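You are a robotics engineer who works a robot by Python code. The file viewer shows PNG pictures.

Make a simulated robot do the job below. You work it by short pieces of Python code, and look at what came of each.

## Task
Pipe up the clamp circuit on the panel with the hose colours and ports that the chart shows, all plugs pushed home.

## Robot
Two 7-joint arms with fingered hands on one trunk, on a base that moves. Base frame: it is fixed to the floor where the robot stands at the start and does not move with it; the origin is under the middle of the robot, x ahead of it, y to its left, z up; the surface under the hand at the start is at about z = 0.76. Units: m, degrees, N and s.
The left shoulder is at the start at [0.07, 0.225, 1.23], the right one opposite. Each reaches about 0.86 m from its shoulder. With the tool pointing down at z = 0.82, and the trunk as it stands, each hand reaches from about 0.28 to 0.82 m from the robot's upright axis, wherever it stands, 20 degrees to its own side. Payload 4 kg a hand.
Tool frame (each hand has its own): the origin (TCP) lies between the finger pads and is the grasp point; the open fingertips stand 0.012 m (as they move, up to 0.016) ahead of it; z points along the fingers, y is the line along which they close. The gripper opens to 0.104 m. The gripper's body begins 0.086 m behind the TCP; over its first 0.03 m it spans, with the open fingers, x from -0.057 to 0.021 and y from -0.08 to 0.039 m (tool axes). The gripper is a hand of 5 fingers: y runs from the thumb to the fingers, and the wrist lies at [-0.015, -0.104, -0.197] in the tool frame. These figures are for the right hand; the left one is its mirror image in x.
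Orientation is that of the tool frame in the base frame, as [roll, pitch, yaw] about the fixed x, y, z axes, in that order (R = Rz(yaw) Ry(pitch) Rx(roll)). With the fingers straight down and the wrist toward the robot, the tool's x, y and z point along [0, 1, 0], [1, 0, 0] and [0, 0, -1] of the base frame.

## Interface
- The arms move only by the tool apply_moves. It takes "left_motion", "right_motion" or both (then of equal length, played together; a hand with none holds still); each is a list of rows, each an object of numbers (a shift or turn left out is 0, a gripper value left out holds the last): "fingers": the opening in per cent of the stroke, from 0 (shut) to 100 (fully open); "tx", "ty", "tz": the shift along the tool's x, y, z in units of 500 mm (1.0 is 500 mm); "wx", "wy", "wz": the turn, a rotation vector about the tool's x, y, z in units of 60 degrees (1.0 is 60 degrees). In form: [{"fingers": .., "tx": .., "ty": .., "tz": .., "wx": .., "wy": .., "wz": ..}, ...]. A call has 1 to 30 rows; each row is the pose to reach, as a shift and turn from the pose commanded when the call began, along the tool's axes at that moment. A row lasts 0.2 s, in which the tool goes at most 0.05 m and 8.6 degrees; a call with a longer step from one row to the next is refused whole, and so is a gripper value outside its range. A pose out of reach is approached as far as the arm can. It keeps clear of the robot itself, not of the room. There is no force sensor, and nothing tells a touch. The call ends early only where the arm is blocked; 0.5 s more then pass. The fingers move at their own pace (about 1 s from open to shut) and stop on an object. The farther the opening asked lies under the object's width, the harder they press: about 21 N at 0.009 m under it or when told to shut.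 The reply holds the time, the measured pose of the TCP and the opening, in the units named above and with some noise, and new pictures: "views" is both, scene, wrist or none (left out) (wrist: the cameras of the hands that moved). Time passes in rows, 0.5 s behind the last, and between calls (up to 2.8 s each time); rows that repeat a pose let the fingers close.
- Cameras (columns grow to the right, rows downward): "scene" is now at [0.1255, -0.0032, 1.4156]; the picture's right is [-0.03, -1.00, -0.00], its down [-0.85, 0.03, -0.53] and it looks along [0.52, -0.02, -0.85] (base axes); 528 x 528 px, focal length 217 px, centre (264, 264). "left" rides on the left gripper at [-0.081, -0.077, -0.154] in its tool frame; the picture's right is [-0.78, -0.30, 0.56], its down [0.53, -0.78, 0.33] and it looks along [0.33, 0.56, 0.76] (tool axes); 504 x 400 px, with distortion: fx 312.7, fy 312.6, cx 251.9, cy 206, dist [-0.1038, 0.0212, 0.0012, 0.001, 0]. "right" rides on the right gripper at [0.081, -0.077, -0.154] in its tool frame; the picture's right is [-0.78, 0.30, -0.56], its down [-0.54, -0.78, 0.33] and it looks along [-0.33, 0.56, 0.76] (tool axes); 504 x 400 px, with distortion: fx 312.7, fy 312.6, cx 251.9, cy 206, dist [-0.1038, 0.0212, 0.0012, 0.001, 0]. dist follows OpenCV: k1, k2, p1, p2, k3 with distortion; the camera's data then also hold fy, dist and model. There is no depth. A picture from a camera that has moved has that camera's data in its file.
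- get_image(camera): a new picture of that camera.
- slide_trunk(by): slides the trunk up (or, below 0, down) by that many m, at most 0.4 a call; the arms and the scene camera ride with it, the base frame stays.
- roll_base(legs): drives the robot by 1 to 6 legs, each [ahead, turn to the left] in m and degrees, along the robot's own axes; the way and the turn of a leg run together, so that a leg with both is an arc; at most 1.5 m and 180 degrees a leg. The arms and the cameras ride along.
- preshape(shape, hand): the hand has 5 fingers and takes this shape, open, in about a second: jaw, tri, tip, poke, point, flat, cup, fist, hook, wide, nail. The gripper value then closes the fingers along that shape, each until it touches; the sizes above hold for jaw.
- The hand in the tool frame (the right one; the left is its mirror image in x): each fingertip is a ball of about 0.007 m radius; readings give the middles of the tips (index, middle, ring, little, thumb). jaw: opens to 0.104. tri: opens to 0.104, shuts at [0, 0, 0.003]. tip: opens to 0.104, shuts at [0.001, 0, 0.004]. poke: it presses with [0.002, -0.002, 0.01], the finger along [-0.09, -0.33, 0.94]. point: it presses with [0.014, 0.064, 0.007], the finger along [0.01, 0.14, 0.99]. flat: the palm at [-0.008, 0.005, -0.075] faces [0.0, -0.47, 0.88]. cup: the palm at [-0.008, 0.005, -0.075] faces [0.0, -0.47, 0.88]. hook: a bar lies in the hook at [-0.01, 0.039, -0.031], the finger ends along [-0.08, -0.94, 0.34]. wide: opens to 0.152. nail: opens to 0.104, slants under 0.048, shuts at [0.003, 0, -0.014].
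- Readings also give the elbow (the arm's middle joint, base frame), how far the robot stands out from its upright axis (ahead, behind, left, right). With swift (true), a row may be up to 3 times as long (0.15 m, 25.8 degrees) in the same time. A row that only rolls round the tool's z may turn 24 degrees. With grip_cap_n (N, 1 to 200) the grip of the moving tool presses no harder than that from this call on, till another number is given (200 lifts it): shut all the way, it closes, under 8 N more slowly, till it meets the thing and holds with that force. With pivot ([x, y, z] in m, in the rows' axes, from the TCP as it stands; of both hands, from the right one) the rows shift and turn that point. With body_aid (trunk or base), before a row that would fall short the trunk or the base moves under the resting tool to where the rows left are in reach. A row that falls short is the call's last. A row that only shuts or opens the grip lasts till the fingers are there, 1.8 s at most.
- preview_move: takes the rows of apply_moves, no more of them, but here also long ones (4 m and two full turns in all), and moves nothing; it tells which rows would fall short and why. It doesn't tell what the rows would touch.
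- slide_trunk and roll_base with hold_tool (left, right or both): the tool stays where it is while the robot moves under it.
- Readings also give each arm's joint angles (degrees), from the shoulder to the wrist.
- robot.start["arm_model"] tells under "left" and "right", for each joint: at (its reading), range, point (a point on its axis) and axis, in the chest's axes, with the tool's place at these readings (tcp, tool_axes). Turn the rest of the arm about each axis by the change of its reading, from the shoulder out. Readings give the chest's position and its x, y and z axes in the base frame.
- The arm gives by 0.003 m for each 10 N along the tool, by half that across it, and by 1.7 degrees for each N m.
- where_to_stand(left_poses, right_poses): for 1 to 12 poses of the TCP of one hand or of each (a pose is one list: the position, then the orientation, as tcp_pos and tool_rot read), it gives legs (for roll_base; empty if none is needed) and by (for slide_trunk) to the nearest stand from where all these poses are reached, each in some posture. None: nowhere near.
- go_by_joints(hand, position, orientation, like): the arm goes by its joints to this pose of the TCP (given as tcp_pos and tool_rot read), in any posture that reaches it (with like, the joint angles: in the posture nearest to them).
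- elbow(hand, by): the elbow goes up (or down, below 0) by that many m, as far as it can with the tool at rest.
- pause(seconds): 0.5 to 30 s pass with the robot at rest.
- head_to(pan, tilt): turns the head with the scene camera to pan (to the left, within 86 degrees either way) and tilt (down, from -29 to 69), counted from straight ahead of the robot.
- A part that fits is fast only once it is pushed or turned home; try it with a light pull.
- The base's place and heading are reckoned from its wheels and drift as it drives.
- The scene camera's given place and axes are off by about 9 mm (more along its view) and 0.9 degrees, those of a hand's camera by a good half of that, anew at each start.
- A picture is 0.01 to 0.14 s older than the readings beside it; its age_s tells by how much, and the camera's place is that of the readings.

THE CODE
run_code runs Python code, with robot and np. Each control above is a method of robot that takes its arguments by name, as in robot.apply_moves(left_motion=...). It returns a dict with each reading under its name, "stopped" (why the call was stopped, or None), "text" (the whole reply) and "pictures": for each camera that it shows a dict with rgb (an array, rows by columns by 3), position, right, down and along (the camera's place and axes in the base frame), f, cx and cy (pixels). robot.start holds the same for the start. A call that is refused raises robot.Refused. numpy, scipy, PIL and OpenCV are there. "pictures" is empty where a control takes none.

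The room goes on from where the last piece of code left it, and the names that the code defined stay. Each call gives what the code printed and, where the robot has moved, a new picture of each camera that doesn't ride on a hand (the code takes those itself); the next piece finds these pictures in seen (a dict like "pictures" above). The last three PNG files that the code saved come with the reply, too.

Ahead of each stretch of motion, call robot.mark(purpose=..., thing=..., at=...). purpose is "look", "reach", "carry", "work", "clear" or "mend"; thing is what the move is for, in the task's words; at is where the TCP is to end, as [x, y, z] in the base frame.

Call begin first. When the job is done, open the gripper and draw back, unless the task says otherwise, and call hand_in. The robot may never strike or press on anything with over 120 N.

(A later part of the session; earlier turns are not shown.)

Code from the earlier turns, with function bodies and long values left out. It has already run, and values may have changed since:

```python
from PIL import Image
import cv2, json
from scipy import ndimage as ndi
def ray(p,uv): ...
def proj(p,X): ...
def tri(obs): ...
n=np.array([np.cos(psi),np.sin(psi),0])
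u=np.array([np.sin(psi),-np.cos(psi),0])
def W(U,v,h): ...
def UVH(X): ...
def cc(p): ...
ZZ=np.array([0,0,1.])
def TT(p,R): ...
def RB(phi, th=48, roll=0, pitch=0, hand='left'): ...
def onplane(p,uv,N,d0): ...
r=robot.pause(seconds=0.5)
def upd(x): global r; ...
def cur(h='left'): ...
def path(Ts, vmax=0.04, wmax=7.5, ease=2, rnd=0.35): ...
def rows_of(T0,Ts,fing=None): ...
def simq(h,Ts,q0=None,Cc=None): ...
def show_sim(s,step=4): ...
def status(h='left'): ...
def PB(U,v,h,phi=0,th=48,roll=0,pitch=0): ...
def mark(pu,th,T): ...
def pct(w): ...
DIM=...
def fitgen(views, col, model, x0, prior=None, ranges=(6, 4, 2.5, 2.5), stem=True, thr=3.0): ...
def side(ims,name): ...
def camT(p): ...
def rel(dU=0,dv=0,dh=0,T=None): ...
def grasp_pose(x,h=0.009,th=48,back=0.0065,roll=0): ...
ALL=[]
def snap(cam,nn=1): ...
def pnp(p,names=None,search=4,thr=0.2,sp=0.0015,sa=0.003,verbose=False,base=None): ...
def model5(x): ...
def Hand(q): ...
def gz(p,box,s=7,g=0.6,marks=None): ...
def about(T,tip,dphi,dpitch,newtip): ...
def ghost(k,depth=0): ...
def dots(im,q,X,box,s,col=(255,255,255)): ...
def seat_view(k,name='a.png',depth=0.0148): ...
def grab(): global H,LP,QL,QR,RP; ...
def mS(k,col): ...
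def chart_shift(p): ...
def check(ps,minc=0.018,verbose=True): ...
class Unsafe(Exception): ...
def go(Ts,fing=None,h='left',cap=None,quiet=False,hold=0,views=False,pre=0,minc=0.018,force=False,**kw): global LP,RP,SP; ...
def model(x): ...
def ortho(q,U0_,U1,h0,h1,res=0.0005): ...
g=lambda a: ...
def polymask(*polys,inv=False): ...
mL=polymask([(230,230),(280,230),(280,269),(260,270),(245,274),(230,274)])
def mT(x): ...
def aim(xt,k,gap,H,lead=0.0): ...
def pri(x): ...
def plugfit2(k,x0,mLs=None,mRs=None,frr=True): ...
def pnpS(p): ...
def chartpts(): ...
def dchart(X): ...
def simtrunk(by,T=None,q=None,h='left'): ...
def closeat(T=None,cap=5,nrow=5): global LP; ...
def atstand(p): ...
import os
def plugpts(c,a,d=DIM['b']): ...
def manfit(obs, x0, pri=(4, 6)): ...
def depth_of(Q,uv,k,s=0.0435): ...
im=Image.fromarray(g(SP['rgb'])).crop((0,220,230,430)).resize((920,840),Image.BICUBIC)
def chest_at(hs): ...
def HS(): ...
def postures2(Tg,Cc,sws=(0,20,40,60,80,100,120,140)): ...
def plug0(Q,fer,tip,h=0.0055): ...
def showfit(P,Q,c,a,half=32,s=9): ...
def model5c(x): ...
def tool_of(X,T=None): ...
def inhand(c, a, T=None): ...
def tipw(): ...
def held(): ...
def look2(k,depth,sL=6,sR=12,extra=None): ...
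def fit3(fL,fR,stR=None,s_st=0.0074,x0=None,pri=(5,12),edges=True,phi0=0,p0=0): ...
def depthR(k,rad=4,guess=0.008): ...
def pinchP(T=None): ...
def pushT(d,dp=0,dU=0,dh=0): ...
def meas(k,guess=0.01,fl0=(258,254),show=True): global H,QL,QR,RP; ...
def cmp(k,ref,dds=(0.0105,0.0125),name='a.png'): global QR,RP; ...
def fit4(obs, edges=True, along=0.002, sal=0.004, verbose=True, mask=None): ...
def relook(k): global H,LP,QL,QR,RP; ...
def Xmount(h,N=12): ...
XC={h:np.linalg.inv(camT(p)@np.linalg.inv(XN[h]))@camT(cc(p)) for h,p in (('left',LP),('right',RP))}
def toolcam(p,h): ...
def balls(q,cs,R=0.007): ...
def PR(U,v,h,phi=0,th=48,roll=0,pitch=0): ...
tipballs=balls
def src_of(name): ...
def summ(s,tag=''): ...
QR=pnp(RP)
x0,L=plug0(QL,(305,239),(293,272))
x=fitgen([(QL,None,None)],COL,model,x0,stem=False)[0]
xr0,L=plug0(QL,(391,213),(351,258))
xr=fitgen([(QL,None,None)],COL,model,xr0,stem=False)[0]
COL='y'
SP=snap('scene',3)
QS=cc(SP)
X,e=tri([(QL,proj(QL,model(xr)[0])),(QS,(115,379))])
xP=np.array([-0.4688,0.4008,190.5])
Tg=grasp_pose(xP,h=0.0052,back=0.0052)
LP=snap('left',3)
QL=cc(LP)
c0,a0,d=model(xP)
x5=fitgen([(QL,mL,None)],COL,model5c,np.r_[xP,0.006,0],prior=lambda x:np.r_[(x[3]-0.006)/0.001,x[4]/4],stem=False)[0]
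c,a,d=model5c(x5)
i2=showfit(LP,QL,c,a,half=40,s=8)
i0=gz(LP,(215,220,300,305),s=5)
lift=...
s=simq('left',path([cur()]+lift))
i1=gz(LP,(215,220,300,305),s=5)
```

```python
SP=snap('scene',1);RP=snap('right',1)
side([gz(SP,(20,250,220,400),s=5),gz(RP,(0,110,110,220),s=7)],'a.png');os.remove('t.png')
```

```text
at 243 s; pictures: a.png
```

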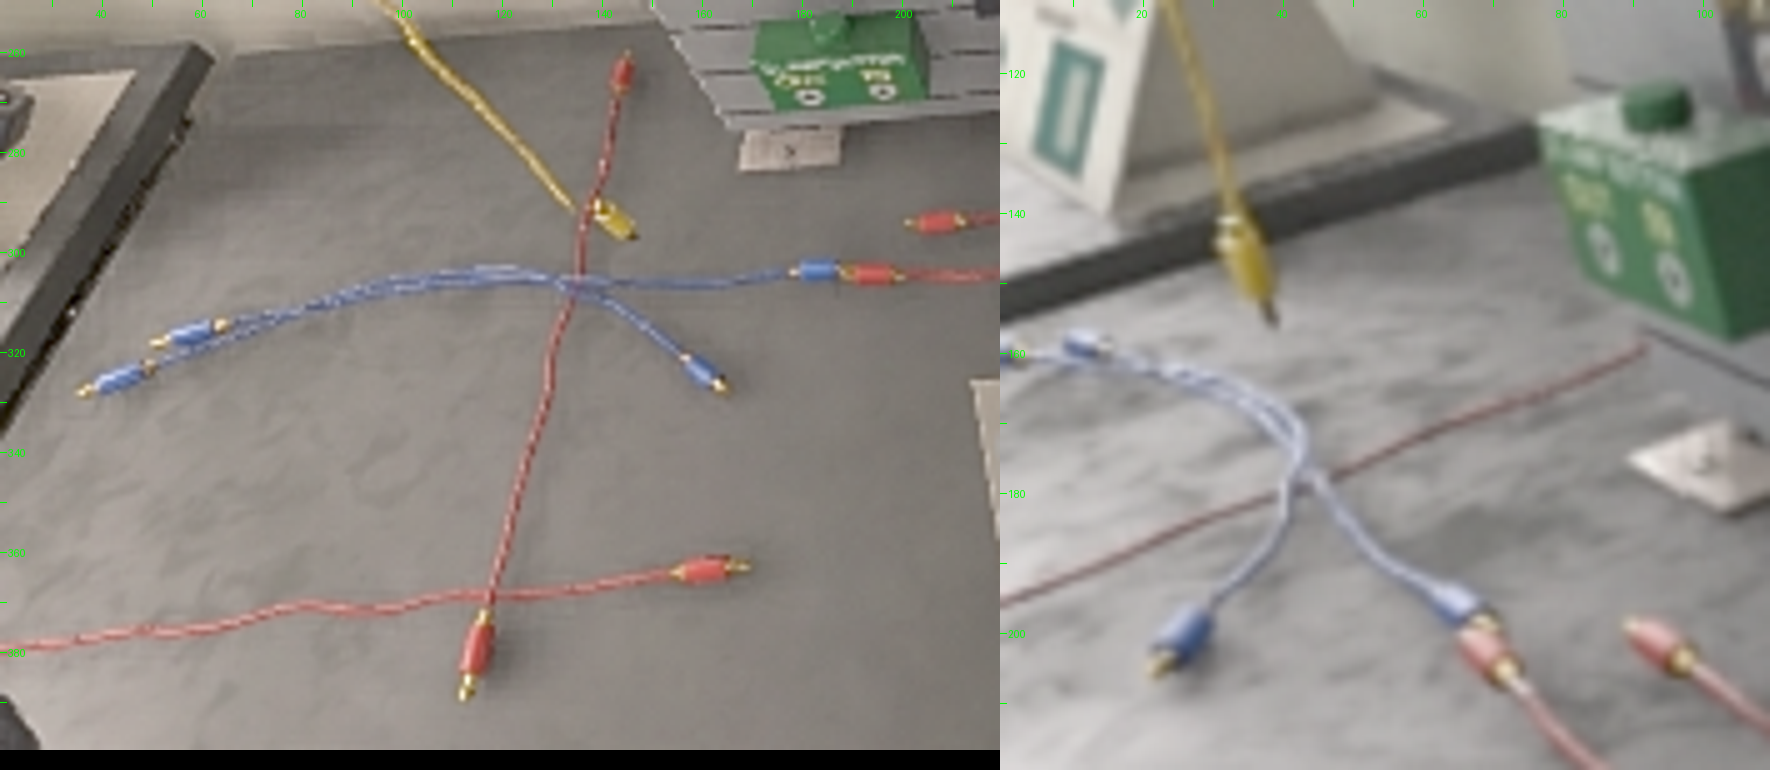

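```python
tr=[PB(-0.1,0.085,0.57,-18,48,0,78),PB(0.06,0.11,0.62,-25,48,0,85),PB(0.2,0.14,0.70,-25,48,0,92)]
s=simq('left',path([cur()]+tr,vmax=0.04,ease=5));summ(s)
go(tr,views=True,vmax=0.04,ease=5);print(tipw())
i1=gz(LP,(215,220,300,305),s=4)
seq=[]
for i in range(10):
    o=robot.get_image(camera='right');p=dict(o['pictures']['right'],cam='right',t=o['time']);seq.append(p)
print([round(p['t'],2) for p in seq])
im=np.min([p['rgb'] for p in seq],0)
side([i1,Image.fromarray(g(im))],'a.png');os.remove('t.png')
```

```text
n 22 ok True margin [90 34 66 13 54 56 81] clr [19.8 10.4] sw [119, 115, 105, 93, 80, 74, 75, 75] 75 q [ 80  20 -75 110 -54 -34   2] dqmax 9
t 251.0 left UVH [198.9 138.6 702.5] q [ 82  21 -76 110 -54 -35   3] sw 77 clr [23.8 12.4] grip 0.0042 hs 0.532 
   err [-1.1 -1.4  2.5] tips [ -1.3  10.    5.3  -0.6 -12.5   3.5]
22.5
Traceback (most recent call last):
  File "code154", line 8, in <module>
    o=robot.get_image(camera='right');p=dict(o['pictures']['right'],cam='right',t=o['time']);seq.append(p)
                                                                                  ~^^^^^^^^
KeyError: 'time'
at 252 s; pictures: scene, t.png
```

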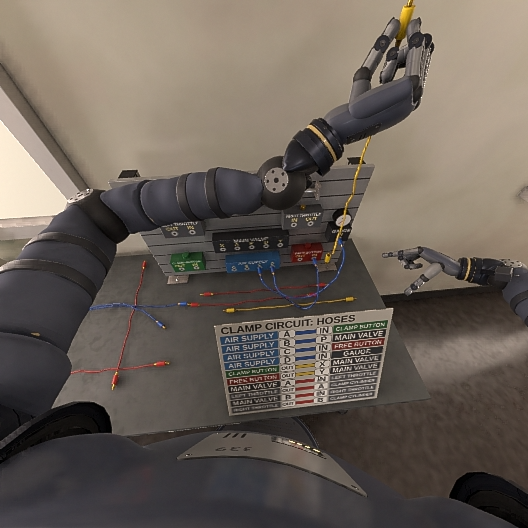

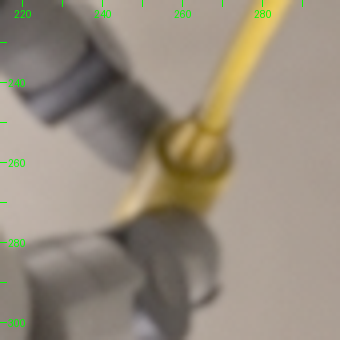

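```python
seq=[]
for i in range(6):
    o=robot.get_image(camera='right');seq.append(dict(o['pictures']['right'],cam='right'))
print(o['text'][:300])
im=np.min([p['rgb'] for p in seq],0)
SP=snap('scene',1)
side([Image.fromarray(g(im)),Image.fromarray(g(seq[-1]['rgb'])),gz(SP,(290,180,380,280),s=4)],'a.png');os.remove('t.png')
```

```text
taken
at 258 s; pictures: a.png
```

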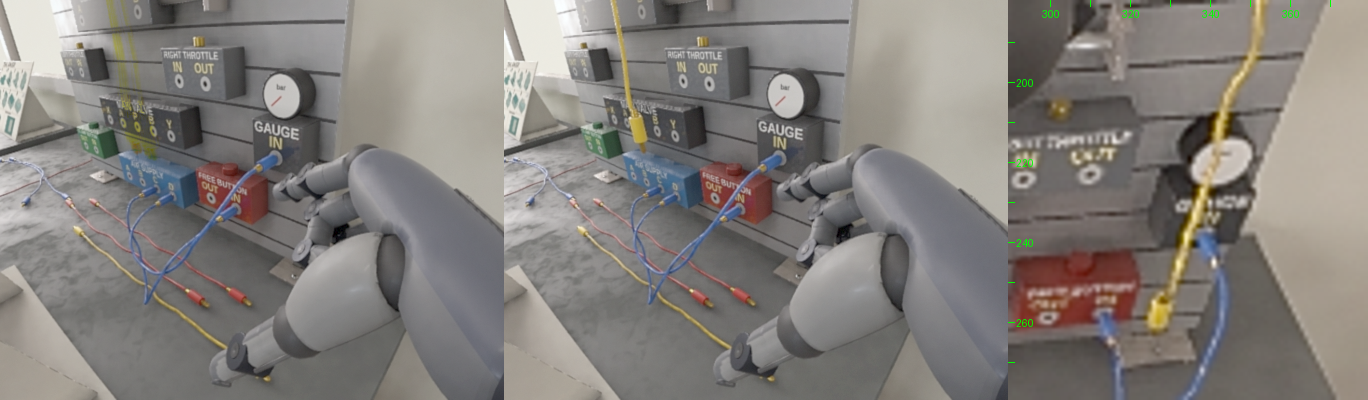

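```python
def cmask(p,col):
    I=p['rgb'].astype(float);R_,G_,B_=I[...,0],I[...,1],I[...,2];S=I.max(2)+20
    if col=='y': return ((np.minimum(R_,G_*1.15)-B_)/S>0.27)&(G_>0.62*R_)
    if col=='r': return ((R_-np.maximum(G_,B_))/S>0.22)&(G_<0.62*R_)
    return (B_-R_)/S>0.16
def blob(p,col,uv,rad,k):
    m=ndi.binary_fill_holes(ndi.binary_closing(cmask(p,col),iterations=1)).astype(np.uint8);m=cv2.morphologyEx(m,cv2.MORPH_OPEN,cv2.getStructuringElement(cv2.MORPH_ELLIPSE,(k,k)))
    L,N=ndi.label(m);best_=None
    for i in range(1,N+1):
        Y,X=np.nonzero(L==i);c=np.array([X.mean(),Y.mean()]);d=np.linalg.norm(c-uv)
        if d<rad and (best_ is None or d<best_[0]): best_=(d,c,len(X))
    return None if best_ is None else best_[1:]
bs=[blob(p,'y',(134,128),35,9) for p in seq];print(bs)
m1=np.mean([b[0] for b in bs if b is not None],0);Q1=QR
XA=onplane(Q1,m1,u,W(0.2,0,0)@u);XB,e=tri([(Q1,m1),(cc(SP),(327,257))]);print(np.round(UVH(XA)*1000),np.round(UVH(XB)*1000),e)
Xh=UVH(XA).reshape(3)
Tr=PR(Xh[0]+0.04,Xh[1],Xh[2]+0.008,-90,48,0,-90)
ps=path([cur('right'),Tr]);s=simq('right',ps);summ(s)
def watch(h,col,X0,N=3,k=13,rad=60):
    out=[];ps=[]
    for i in range(N):
        p=dict(robot.get_image(camera=h)['pictures'][h],cam=h);q=cc(p);b=blob(p,col,proj(q,X0),rad,k);ps.append(p);out.append(None if b is None else b[0])
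    return out,ps
if 0.23<Xh[2]<0.29 and abs(Xh[1]-0.14)<0.04 and all(x[1] for x in s):
    mark('reach','free plug of the yellow hose',PR(*Xh,-90,48,0,-90))
    go([Tr],h='right',fing=pct(0.045),vmax=0.04,wmax=8)
    o2,ps2=watch('right','y',W(*Xh));print(o2)
    Q2=cc(ps2[-1]);m2=np.mean([b for b in o2 if b is not None],0);XC_,e=tri([(Q1,m1),(Q2,m2)]);print(np.round(UVH(XC_)*1000,1),e)
    side([Image.fromarray(g(np.min([p['rgb'] for p in ps2],0))),Image.fromarray(g(ps2[-1]['rgb']))],'a.png')
print(tipw())
```

```text
[(array([128.1345, 125.3883]), 461), (array([143.2509, 130.6787]), 582), (array([140.2143, 128.9903]), 518), (array([130.6687, 126.629 ]), 504), (array([147.1319, 131.8913]), 561), (array([133.7308, 127.4327]), 483)]
[200. 113. 261.] [211. 120. 264.] [np.float64(0.0006055168070418037), np.float64(0.0006055168070417305)]
 n 7 ok True margin [106  78  72  47  23  48 122] clr [ 9.9 11.3] sw [76, 77, 79, 81, 83, 84, 84] 84 q [ 63  56 -75  97  97 -33  27] dqmax 19
t 260.5 right UVH [239.9 112.2 266.8] q [ 62  56 -76  97  96 -33  28] sw 85 clr [11.7 11.2] grip 0.0441 hs 0.536 
   err [-0.1 -0.9 -1.7] tips [ -0.2  28.5   2.7   0.1 -29.4   2.9]
[array([215.899 , 267.5591]), array([216.0105, 267.7497]), array([216.    , 267.7581])]
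[213.  119.1 264.7] [np.float64(0.001117867931820614), np.float64(0.001117867931820636)]
22.5
at 261 s; pictures: scene, a.png
```

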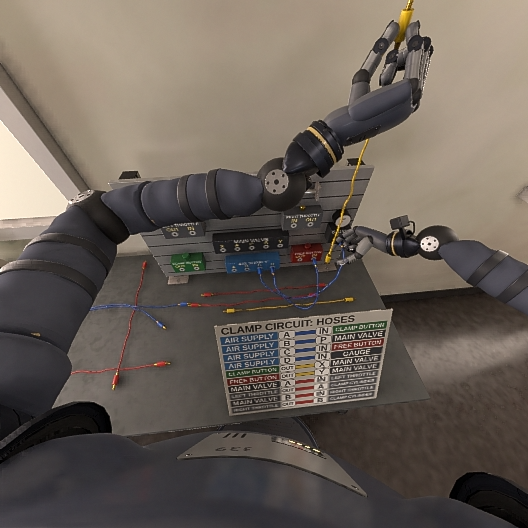

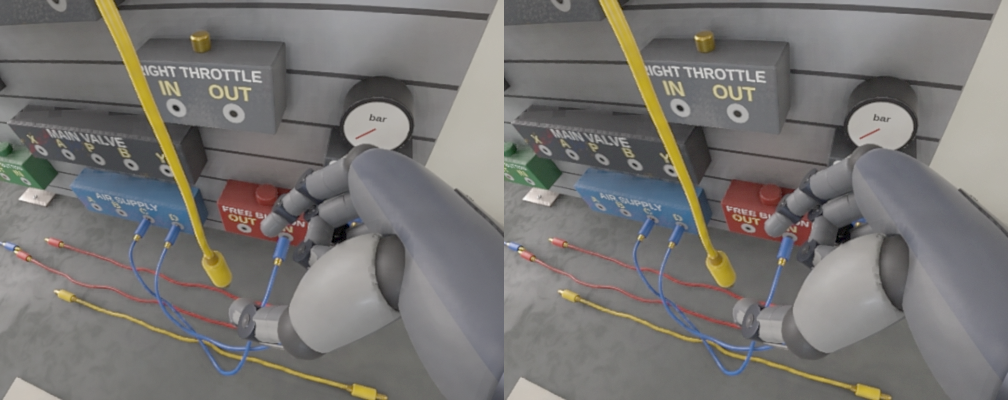

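```python
RP=snap('right',2);QR=pnp(RP,verbose=True);SP=snap('scene',2);QS=cc(SP)
def HandH(q,h): return camT(q)@np.linalg.inv(XC[h])
def mV(x):
    a=-ZZ+u*np.tan(np.radians(x[3]))-n*np.tan(np.radians(x[4]));return W(*x[:3]),a/np.linalg.norm(a),DIM['b']
x0=np.array([0.213,0.119,0.2647,0,0])
o=fitgen([(QR,None,None)],'y',mV,x0,prior=lambda x:np.r_[(x[2]-0.2645)/0.002,x[3]/12,x[4]/12],stem=False);xv=o[0];print(xv,o[1],o[2])
c,a,d=mV(xv);side([showfit(RP,QR,c,a,half=36,s=8),showfit(SP,QS,c,a,half=18,s=16)],'a.png')
HR_=HandH(QR,'right');print(np.round(UVH(HR_[:3,3])*1000,1))
```

```text
pnp right ['RI', 'RO', 'MX', 'MA', 'MP', 'MB', 'MY', 'KI', 'SA', 'FO'] shift mm [-0.2  1.7 -1.3] deg [-0.08  0.12 -0.1 ] rms 0.12
[ 0.2149  0.1205  0.2633  2.0165 -2.2525] [0.0004 0.0005 0.0012 1.1092 1.0452] 0.12288563802703611
[240.  112.2 267.7]
at 261 s; pictures: a.png
```

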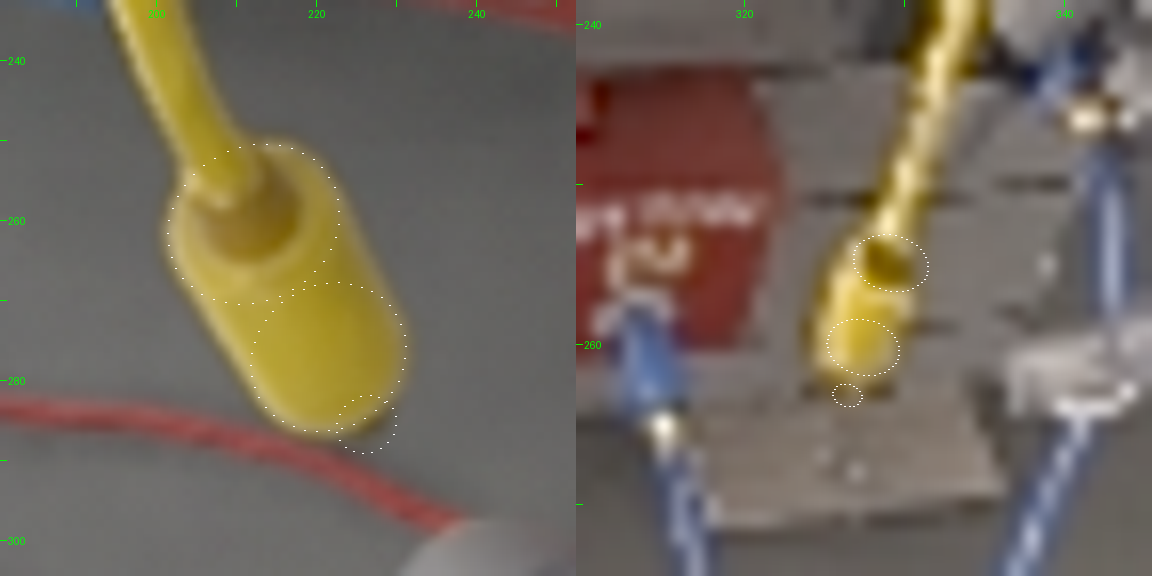

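```python
cP=W(0.2147,0.1203,0.2635)
Rr=RB(-90,48,0,-85,'right');dcor=cur('right')[:3,3]-HR_[:3,3]
Tr=TT(cP+ZZ*0.0022-Rr[:,2]*0.0037+dcor,Rr)
go([Tr],h='right',fing=[pct(0.045),pct(0.028)],vmax=0.012)
o2,ps2=watch('right','y',cP,N=2);print(o2)
RP=ps2[-1];QR=pnp(RP,verbose=True);HR_=HandH(QR,'right')
o=fitgen([(QR,None,None)],'y',mV,xv,prior=lambda x:np.r_[(x[2]-0.2635)/0.001,x[3]/12,x[4]/12],stem=False);xv2=o[0];print(xv2)
c,a,d=mV(xv2)
def tips(h,T): return T[:3,3]+np.array(r[h+'_fingertips'])[[0,4]]@T[:3,:3].T
tp=tips('right',HR_);print('plug',np.round(UVH(c)*1000,1),'pinch',np.round(UVH(tp.mean(0))*1000,1))
b=(205,215,295,315);i1=dots(gz(RP,b,s=7),QR,np.vstack([plugpts(c,a),tipballs(QR,tp)]),b,7)
Lref=[p for p in ALL if p['cam']=='left' and abs(p['t']-231.3)<0.2][-1]
qL=toolcam(Lref,'left');b2=(504-295,215,504-205,315);i2=dots(gz(Lref,b2,s=7),qL,tipballs(qL,np.array([[-0.2,19.2,4],[0.9,-20.9,3.1]])/1000),b2,7).transpose(Image.FLIP_LEFT_RIGHT)
side([i1,i2],'a.png');os.remove('t.png')
```

```text
t 262.2 right UVH [217.6 120.4 268.2] q [ 65  56 -78 103  83 -34  41] sw 85 clr [11.6 12. ] grip 0.0261 hs 0.535 
   err [0.8 0.1 0.4] tips [  0.7  15.7   2.8  -0.5 -13.9   1.1]
[array([250.2935, 258.5815]), array([250.3037, 258.3321])]
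pnp right ['RI', 'RO', 'MX', 'MA', 'MP', 'MB', 'MY', 'KI', 'SA', 'SB'] shift mm [-0.5 -0.   0.9] deg [0.02 0.04 0.03] rms 0.03
[0.2134 0.1216 0.2628 6.4479 7.2294]
plug [213.4 121.6 262.8] pinch [216.7 119.5 267. ]
at 262 s; pictures: scene, a.png
```

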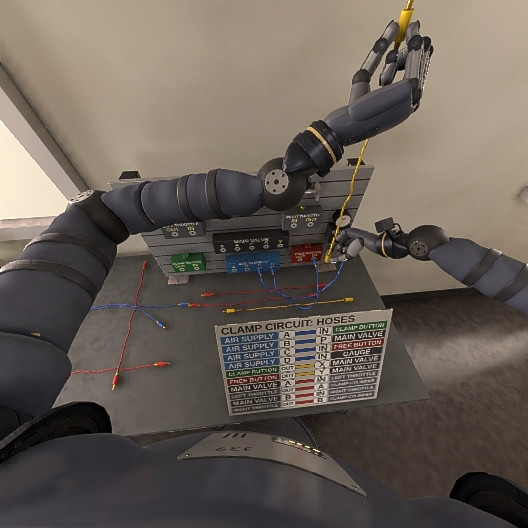

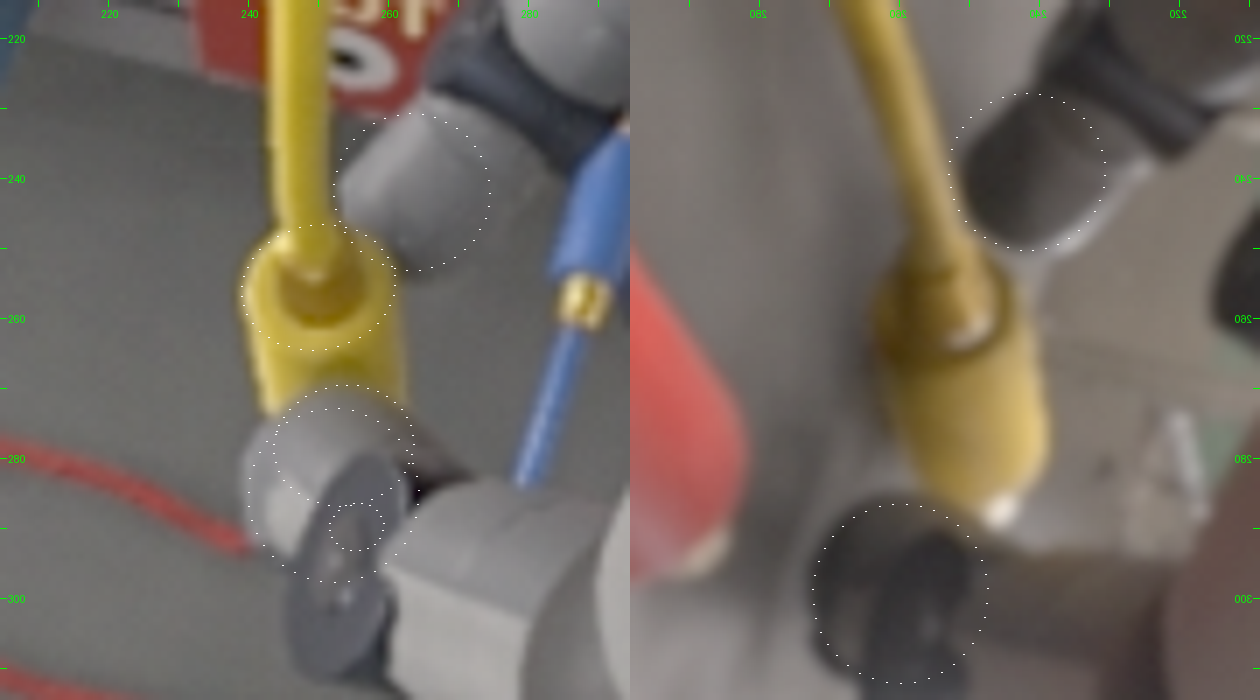

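```python
def tipw(h='left'):
    t=np.array(r[h+'_fingertips']);return round(float(t[0,1]-t[4,1])*1000,1)
def held(h='left'): return tipw(h)>18.5
T=rel(-0.0022,0.001,0,cur('right'))
rows=rows_of(cur('right'),[T]*6,[None,None,0,0,0,0])
upd(robot.apply_moves(right_motion=rows,grip_cap_n=5,views='wrist'));status('right');print(tipw('right'),tipw('left'),np.array(r['right_fingertips'])[[0,4]])
RP=dict(r['pictures']['right'],cam='right',t=r['time']);ALL.append(RP);QR=pnp(RP);HR_=HandH(QR,'right');tp=tips('right',HR_)
LP=snap('left',1)
side([dots(gz(RP,b,s=7),QR,tipballs(QR,tp),b,7),gz(LP,(215,215,305,315),s=7)],'a.png');os.remove('t.png')
```

```text
t 264.8 right UVH [215.5 122.2 267.8] q [ 65  56 -78 103  82 -34  42] sw 85 clr [11.4 12.2] grip 0.0002 hs 0.535 
11.0 22.0 [[ 0.0035  0.004   0.0042]
 [ 0.     -0.007   0.0028]]
at 265 s; pictures: scene, a.png
```

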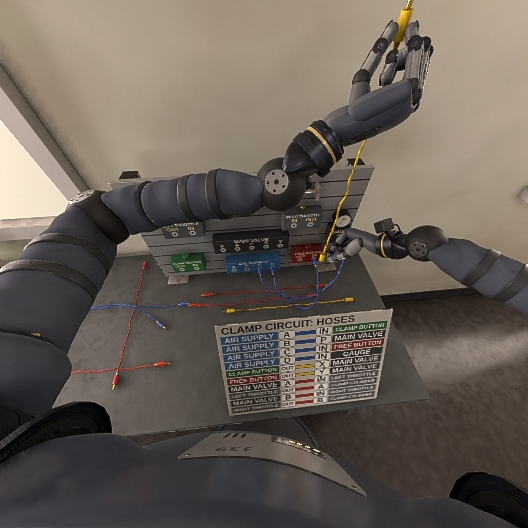

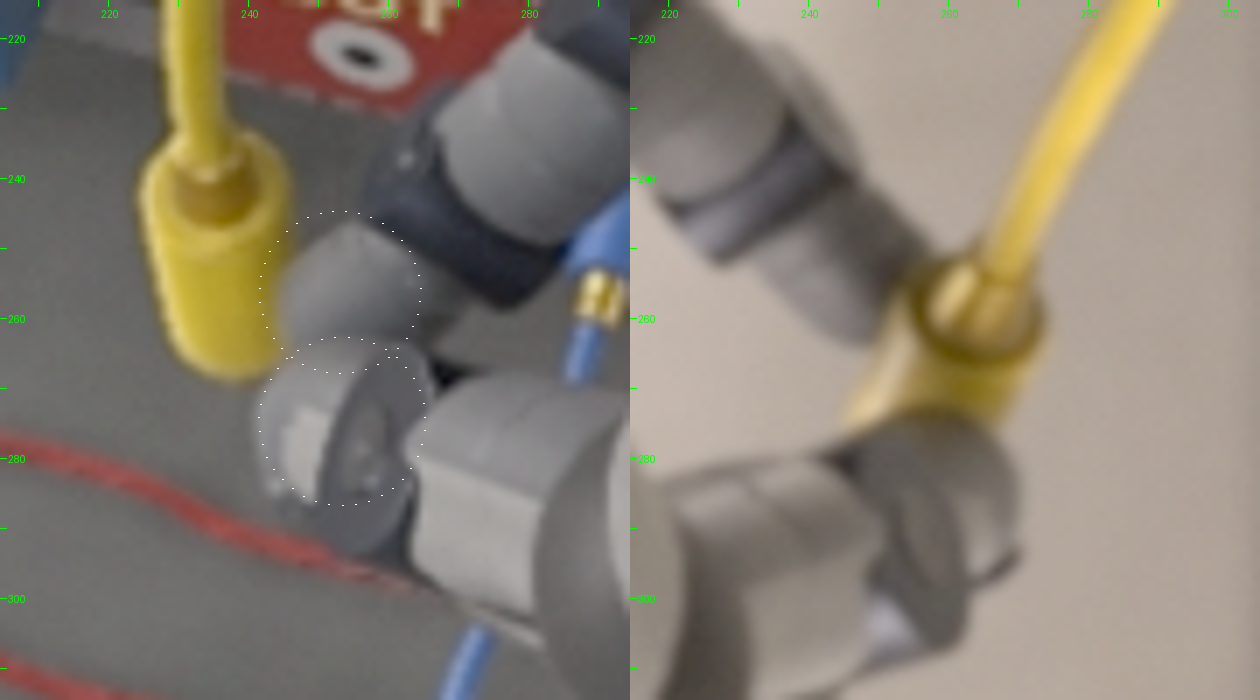

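```python
mark('mend','free plug of the yellow hose, pinch it deeper',rel(-0.003,0,0,cur('right')))
T0=cur('right');Ts=[rel(-0.0028*min(1,(i+1)/3),0,0,T0) for i in range(8)]
upd(robot.apply_moves(right_motion=rows_of(T0,Ts,[pct(w) for w in (0.004,0.008,0.012,0.015,0.015,0.015,0.015,0.015)]),views='wrist'));status('right');print(tipw('right'),tipw('left'),np.array(r['right_fingertips'])[[0,4]])
RP=dict(r['pictures']['right'],cam='right',t=r['time']);QR=pnp(RP);HR_=HandH(QR,'right');tp=tips('right',HR_)
o2,ps2=watch('right','y',cP,N=2);print(o2)
side([dots(gz(RP,b,s=6),QR,tipballs(QR,tp),b,6)]+[gz(p,b,s=6) for p in ps2],'a.png');os.remove('t.png')
```

```text
t 272.4 right UVH [212.5 121.7 270. ] q [ 65  55 -78 103  81 -34  43] sw 85 clr [11.5 12.1] grip 0.0135 hs 0.535 
28.8 9.8 [[ 0.0011  0.0132  0.0041]
 [ 0.0002 -0.0156  0.0034]]
[None, None]
at 272 s; pictures: scene, a.png
```

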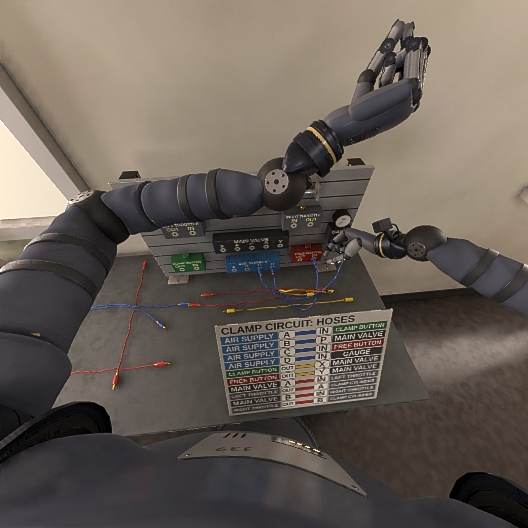

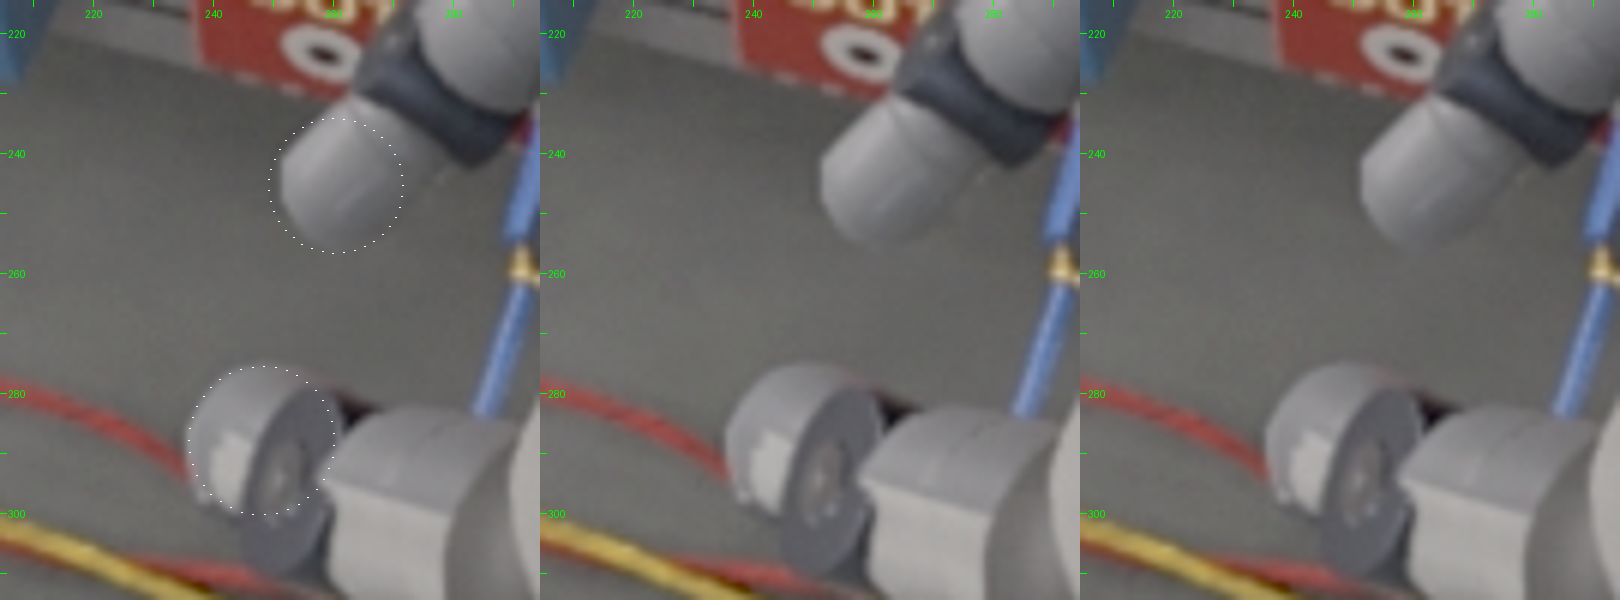

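```python
RP=snap('right',4);QR=pnp(RP,verbose=True);SP=snap('scene',5);QS=cc(SP)
Image.fromarray(g(RP['rgb'])).resize((1260,1000),Image.BICUBIC).save('a.png');gz(SP,(240,235,380,335),s=9).save('b.png');os.remove('t.png')
```

```text
pnp right ['RI', 'RO', 'MX', 'MA', 'MP', 'MB', 'MY', 'KI', 'SA', 'SB', 'FO'] shift mm [-0.   0.5  0.3] deg [-0.12  0.14 -0.03] rms 0.08
at 272 s; pictures: a.png, b.png
```

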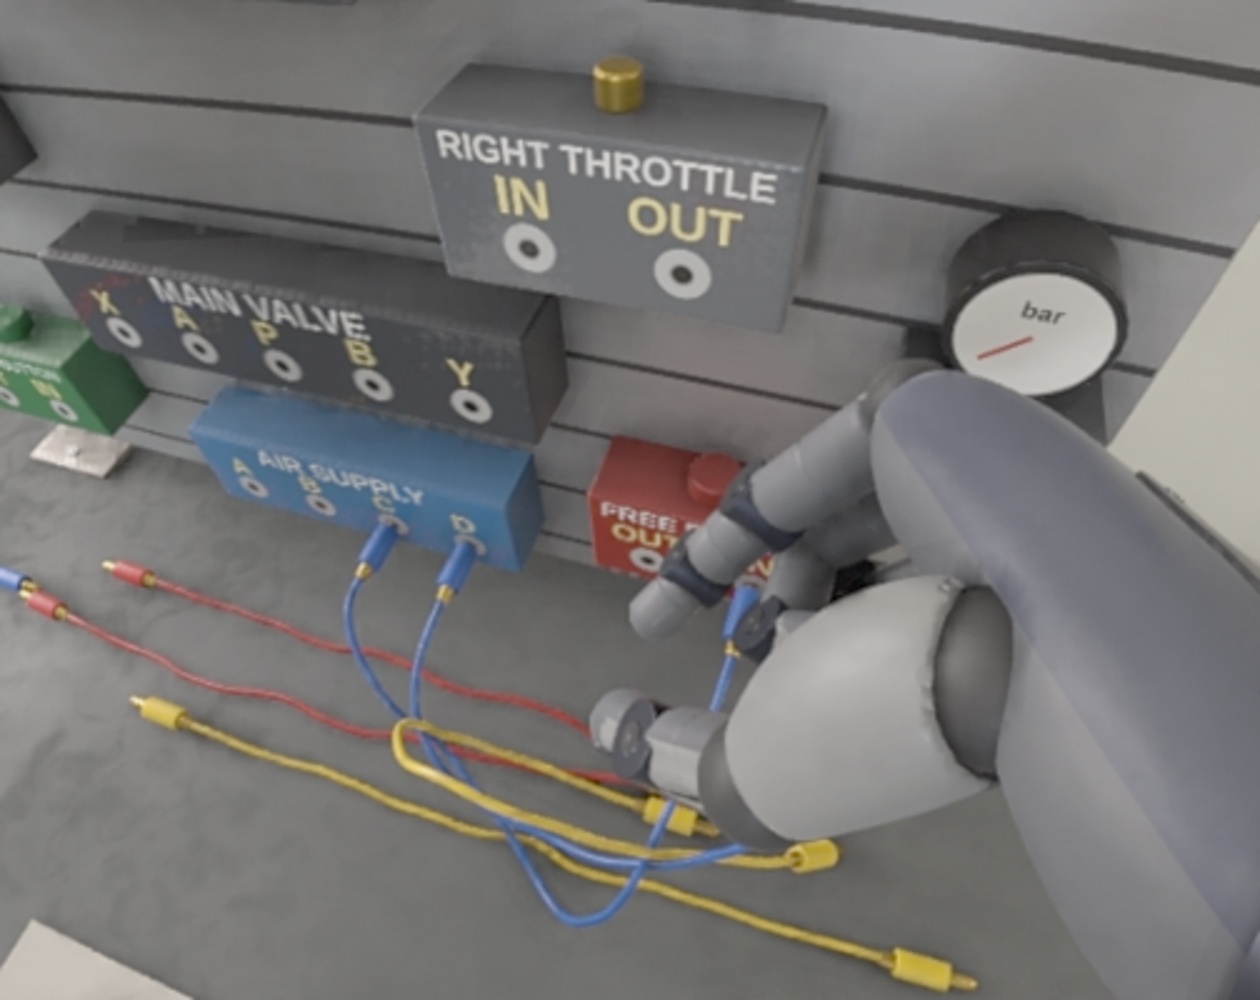

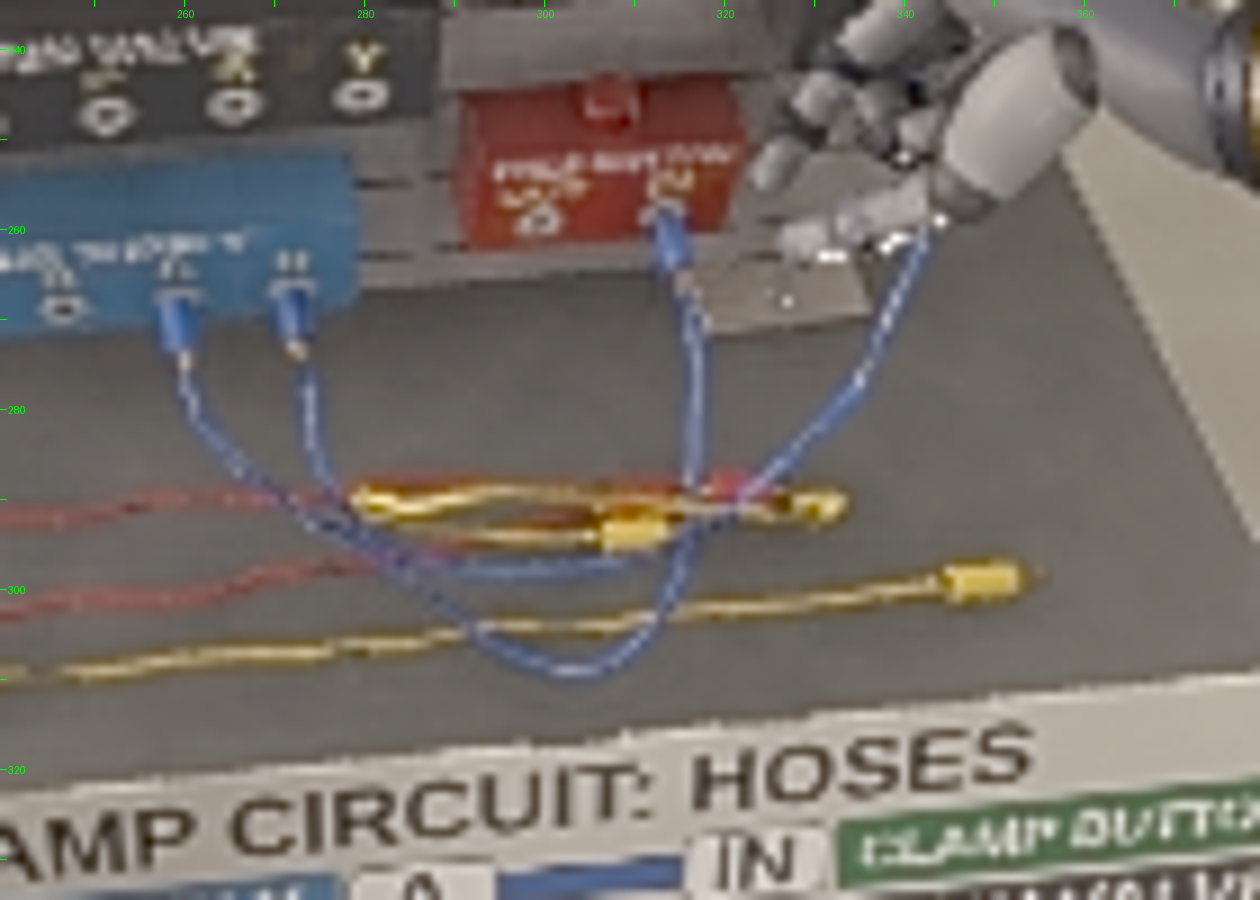

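```python
gz(RP,(140,270,360,385),s=7).save('a.png');gz(SP,(270,275,345,312),s=20).save('b.png');os.remove('t.png')
for nm,a_,b_ in [('upper body',(330.3,290.5),(325.5,342.3)),('upper fer',(326,290.3),(315,344)),('lower body',(309.7,293.7),(268,326)),('bend',(279,290),(159.5,297)),('y1R',(348.5,299),(368.5,388))]:
    X,e=tri([(QS,a_),(QR,b_)]);print(nm,np.round(UVH(X)*1000),np.round(e[0]*1000,1))
```

```text
upper body [289.  87.  18.] 0.9
upper fer [273.  92.  27.] 5.0
lower body [212.  84.   2.] 1.0
bend [ 85. 111.  89.] 4.0
y1R [353. 124.   6.] 0.9
at 272 s; pictures: a.png, b.png
```

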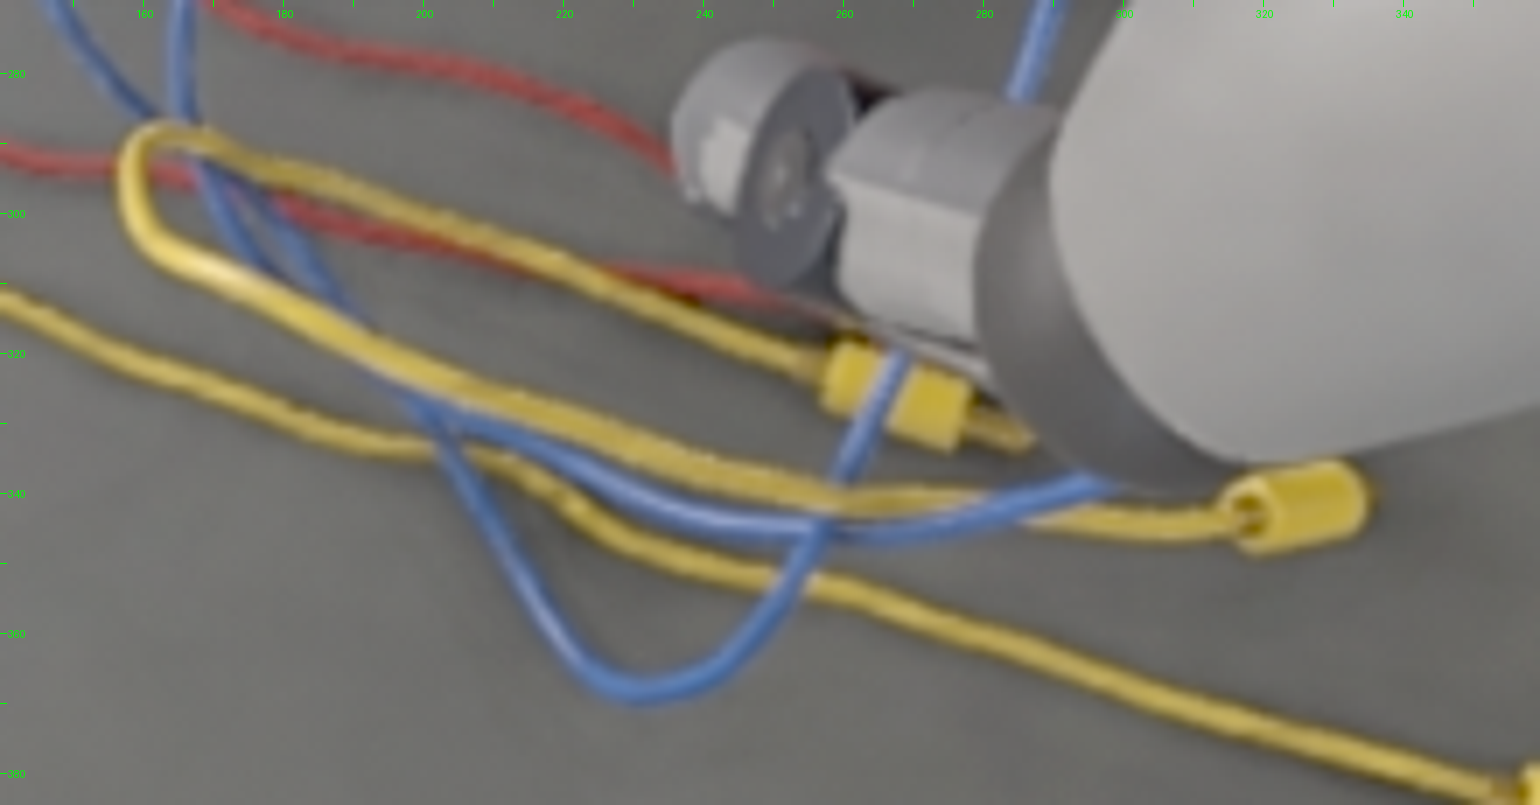

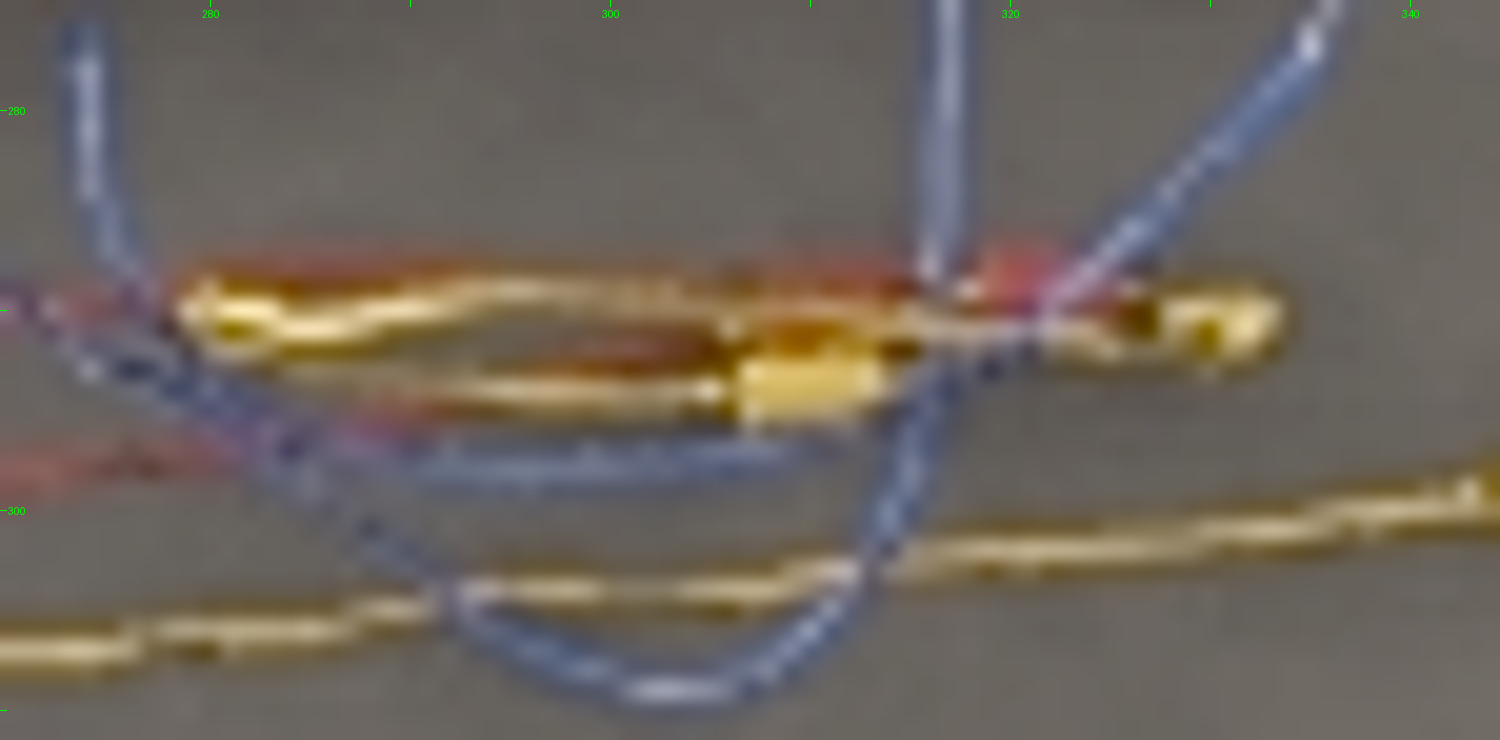

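```python
from scipy.interpolate import splprep,splev
def dense(P,N=300):
    P=np.array(P,float);t,_=splprep(P.T,s=0,k=min(3,len(P)-1));return np.array(splev(np.linspace(0,1,N),t)).T
def curve3(Qa,Pa,Qb,Pb):
    Db=ray(Qb,dense(Pb));out=[];ob=np.array(Qb['position']);oa=np.array(Qa['position'])
    for uv in Pa:
        da=ray(Qa,uv);nn=np.cross(da,ob-oa);nn/=np.linalg.norm(nn);e=Db@nn;js=np.nonzero(e[:-1]*e[1:]<=0)[0]
        out.append([np.round(UVH(tri([(Qa,uv),(Qb,dense(Pb)[j])])[0])*1000) for j in js])
    return out
yR=[(157.5,296),(161,303),(170,308),(185,316.5),(200,323),(220,330),(240,337),(260,340.3),(280,341.5),(300,344.3),(314,344)]
yH=[(279,290),(282,290.6),(285,291),(290,290),(295,289),(300,289.2),(305,289.7),(310,290.3),(316,290.7),(321,291),(325,291.3),(328,290.8)]
for p_,o in zip(yR,curve3(QR,yR,QS,yH)): print('y',p_,o)
bR=[(165,280),(168,293),(176,306),(205,329),(220,335.5),(240,343.5),(260,345.5),(280,343),(295,339)]
bH=[(274,280),(275,287),(279,292),(284,296),(290,297.6),(297,298),(305,297.5),(312,296),(318,293.3),(323,289),(329,283),(335,277)]
for p_,o in zip(bR,curve3(QR,bR,QS,bH)): print('b',p_,o)
fR=[(287,280),(267,323),(260,338),(254,352),(245,364),(233,368),(222,363),(210,345),(200,328)]
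fH=[(317,275),(316.8,283),(316.3,290),(315,296),(312.5,302.5),(309,307),(303,309),(297,307.5),(291,303.5),(284,297.5),(275,292)]
for p_,o in zip(fR,curve3(QR,fR,QS,fH)): print('f',p_,o)
```

```text
y (157.5, 296) [array([ 90., 117., 100.])]
y (161, 303) [array([101., 125., 108.])]
y (170, 308) [array([117., 129., 120.])]
y (185, 316.5) [array([139., 135., 130.])]
y (200, 323) [array([154., 135., 126.])]
y (220, 330) [array([174., 133., 116.])]
y (240, 337) [array([194., 132., 107.])]
y (260, 340.3) [array([214., 125.,  92.])]
y (280, 341.5) [array([234., 116.,  71.])]
y (300, 344.3) [array([257., 108.,  52.])]
y (314, 344) []
b (165, 280) [array([76., 87., 69.])]
b (168, 293) [array([ 85., 100.,  64.])]
b (176, 306) [array([ 99., 110.,  55.])]
b (205, 329) [array([144., 124.,  52.])]
b (220, 335.5) [array([164., 126.,  53.])]
b (240, 343.5) [array([191., 129.,  63.])]
b (260, 345.5) [array([214., 126.,  67.])]
b (280, 343) [array([235., 125., 106.])]
b (295, 339) [array([247., 126., 143.])]
f (287, 280) [array([ 201., -245., -596.])]
f (267, 323) [array([216., 107.,  96.]), array([ 196.,   17., -233.])]
f (260, 338) [array([212., 121.,  83.]), array([ 197.,   71., -147.])]
f (254, 352) [array([209., 132.,  56.]), array([200., 110., -68.])]
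f (245, 364) []
f (233, 368) [array([193., 157.,  67.]), array([188., 153.,  32.])]
f (222, 363) [array([190., 164., 135.]), array([171., 150.,  12.])]
f (210, 345) [array([185., 161., 189.]), array([146., 132.,   1.])]
f (200, 328) [array([180., 158., 220.]), array([127., 117.,   9.])]
at 272 s; pictures: none, as the robot has not moved
```

```python
Lway=[PB(0.08,0.11,0.52,-5,48,0,35),PB(-0.02,0.11,0.34,45,48,0,-35),PB(-0.02,0.13,0.27,80,48,0,-85)]
s=simq('left',path([cur()]+Lway));summ(s,'L');show_sim(s,4)
s2=simq('left',path([Lway[-1],PB(0.13,0.13,0.21,80,48,0,-85),PB(0.15,0.08,0.19,35,48,5,-35),PB(0.174,0.052,0.122,0,48,10,0)]),s[-1][0]);summ(s2,'L2');show_sim(s2,3)
for phi,th in ((-70,10),(-60,10),(-70,0),(-80,5)):
    Tg=PR(0.190,0.132,0.098,phi,th)
    s=simq('right',path([cur('right'),PR(0.19,0.132,0.2,phi,th),Tg]));summ(s,'R %d %d'%(phi,th))
    s2=simq('right',path([Tg,PR(0.17,0.125,0.25,phi,th),PR(0.17,0.125,0.47,-50,48,0,-40)]),s[-1][0]);summ(s2,'   lift')
```

```text
L n 30 ok True margin [ 86  44  66  10 113  21 100] clr [12.1 10.4] sw [77, 81, 81, 75, 68, 62, 59, 58] 58 q [ 26  48 -38 126  40 -60  72] dqmax 9
   0 [ 82  21 -77 112 -51 -37   1] True [24.1 12.3] sw 78
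   4 [ 83  28 -81 127 -19 -57  -9] True [19.6 19.3] sw 82
   8 [ 83  33 -78 134   8 -73  -7] True [17.4 25. ] sw 81
   12 [ 77  32 -73 133  19 -87   7] True [18.  13.6] sw 75
   16 [ 70  33 -65 129  31 -93  22] True [19.5 14.8] sw 69
   20 [ 60  38 -56 123  44 -91  34] True [20.1 10.7] sw 63
   24 [ 45  44 -47 125  44 -78  53] True [16.8 10.4] sw 59
   28 [ 27  48 -38 126  40 -62  71] True [12.5 11.4] sw 58
   29 [ 26  48 -38 126  40 -60  72] True [12.1 11.5] sw 58
L2 n 21 ok True margin [ 92  38  60  19 126  48  97] clr [0.4 8. ] sw [56, 44, 46, 53, 60, 65, 69] 69 q [ 50  16 -87  81 -12 -33  22] dqmax 6
   0 [ 26  45 -39 125  38 -61  73] True [11.7 11.5] sw 56
   3 [ 29  28 -48 115  24 -63  75] True [ 7.4 11.5] sw 45
   6 [ 38  20 -57 104  22 -65  64] True [ 6.1 10. ] sw 47
   9 [ 47  18 -64  98  24 -66  49] True [7.7 8.6] sw 54
   12 [ 54  15 -72  92  24 -66  34] True [6.2 8. ] sw 60
   15 [ 54  16 -80  89  12 -54  26] True [0.4 8.6] sw 66
   18 [ 51  16 -86  84  -5 -38  22] True [4.1 8.8] sw 69
   20 [ 50  16 -87  81 -12 -33  22] True [3.2 8.7] sw 70
R -70 10 n 11 ok True margin [100  59  52  35  86  58 123] clr [ 0.  12.2] sw [85, 85, 85, 85, 85, 86, 86, 86, 87, 87, 87] 87 q [ 60  36 -95  99  26 -50  49] dqmax 7
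   lift n 12 ok True margin [ 73  60  52  31  79  43 123] clr [ 0.2 12.1] sw [86, 86, 86, 86, 85, 85, 85, 85, 84, 83, 82, 82] 82 q [ 97  40 -76 105  85 -72  11] dqmax 7
R -60 10 n 12 ok True margin [ 99  61  53  36  85  65 129] clr [-1.1 12. ] sw [85, 85, 85, 85, 86, 86, 86, 87, 87, 87, 87, 87] 87 q [ 60  38 -94  98  32 -43  35] dqmax 6
   lift n 12 ok True margin [ 72  62  53  32  78  43 137] clr [-0.9 12. ] sw [87, 87, 87, 86, 86, 86, 86, 85, 84, 83, 83, 82] 82 q [ 98  40 -77 105  86 -72  12] dqmax 6
R -70 0 n 10 ok True margin [101  62  55  38  85  66 129] clr [ 1.2 12. ] sw [85, 85, 85, 85, 86, 86, 86, 87, 87, 87] 87 q [ 60  39 -92  96  38 -41  43] dqmax 6
   lift n 12 ok True margin [ 72  63  55  33  78  43 129] clr [ 1.8 11.7] sw [87, 86, 86, 85, 85, 85, 85, 85, 84, 83, 83, 82] 82 q [ 98  40 -76 105  86 -72  12] dqmax 5
R -80 5 n 10 ok True margin [101  59  53  35  86  55 113] clr [ 1.8 12.2] sw [85, 85, 85, 85, 85, 85, 85, 86, 86, 86] 86 q [ 60  36 -94  99  26 -53  59] dqmax 8
   lift n 12 ok True margin [ 73  60  53  31  79  42 113] clr [ 2.1 12.1] sw [86, 85, 85, 84, 84, 85, 85, 84, 84, 83, 82, 81] 81 q [ 97  40 -75 105  85 -73  11] dqmax 7
at 272 s; pictures: none, as the robot has not moved
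```

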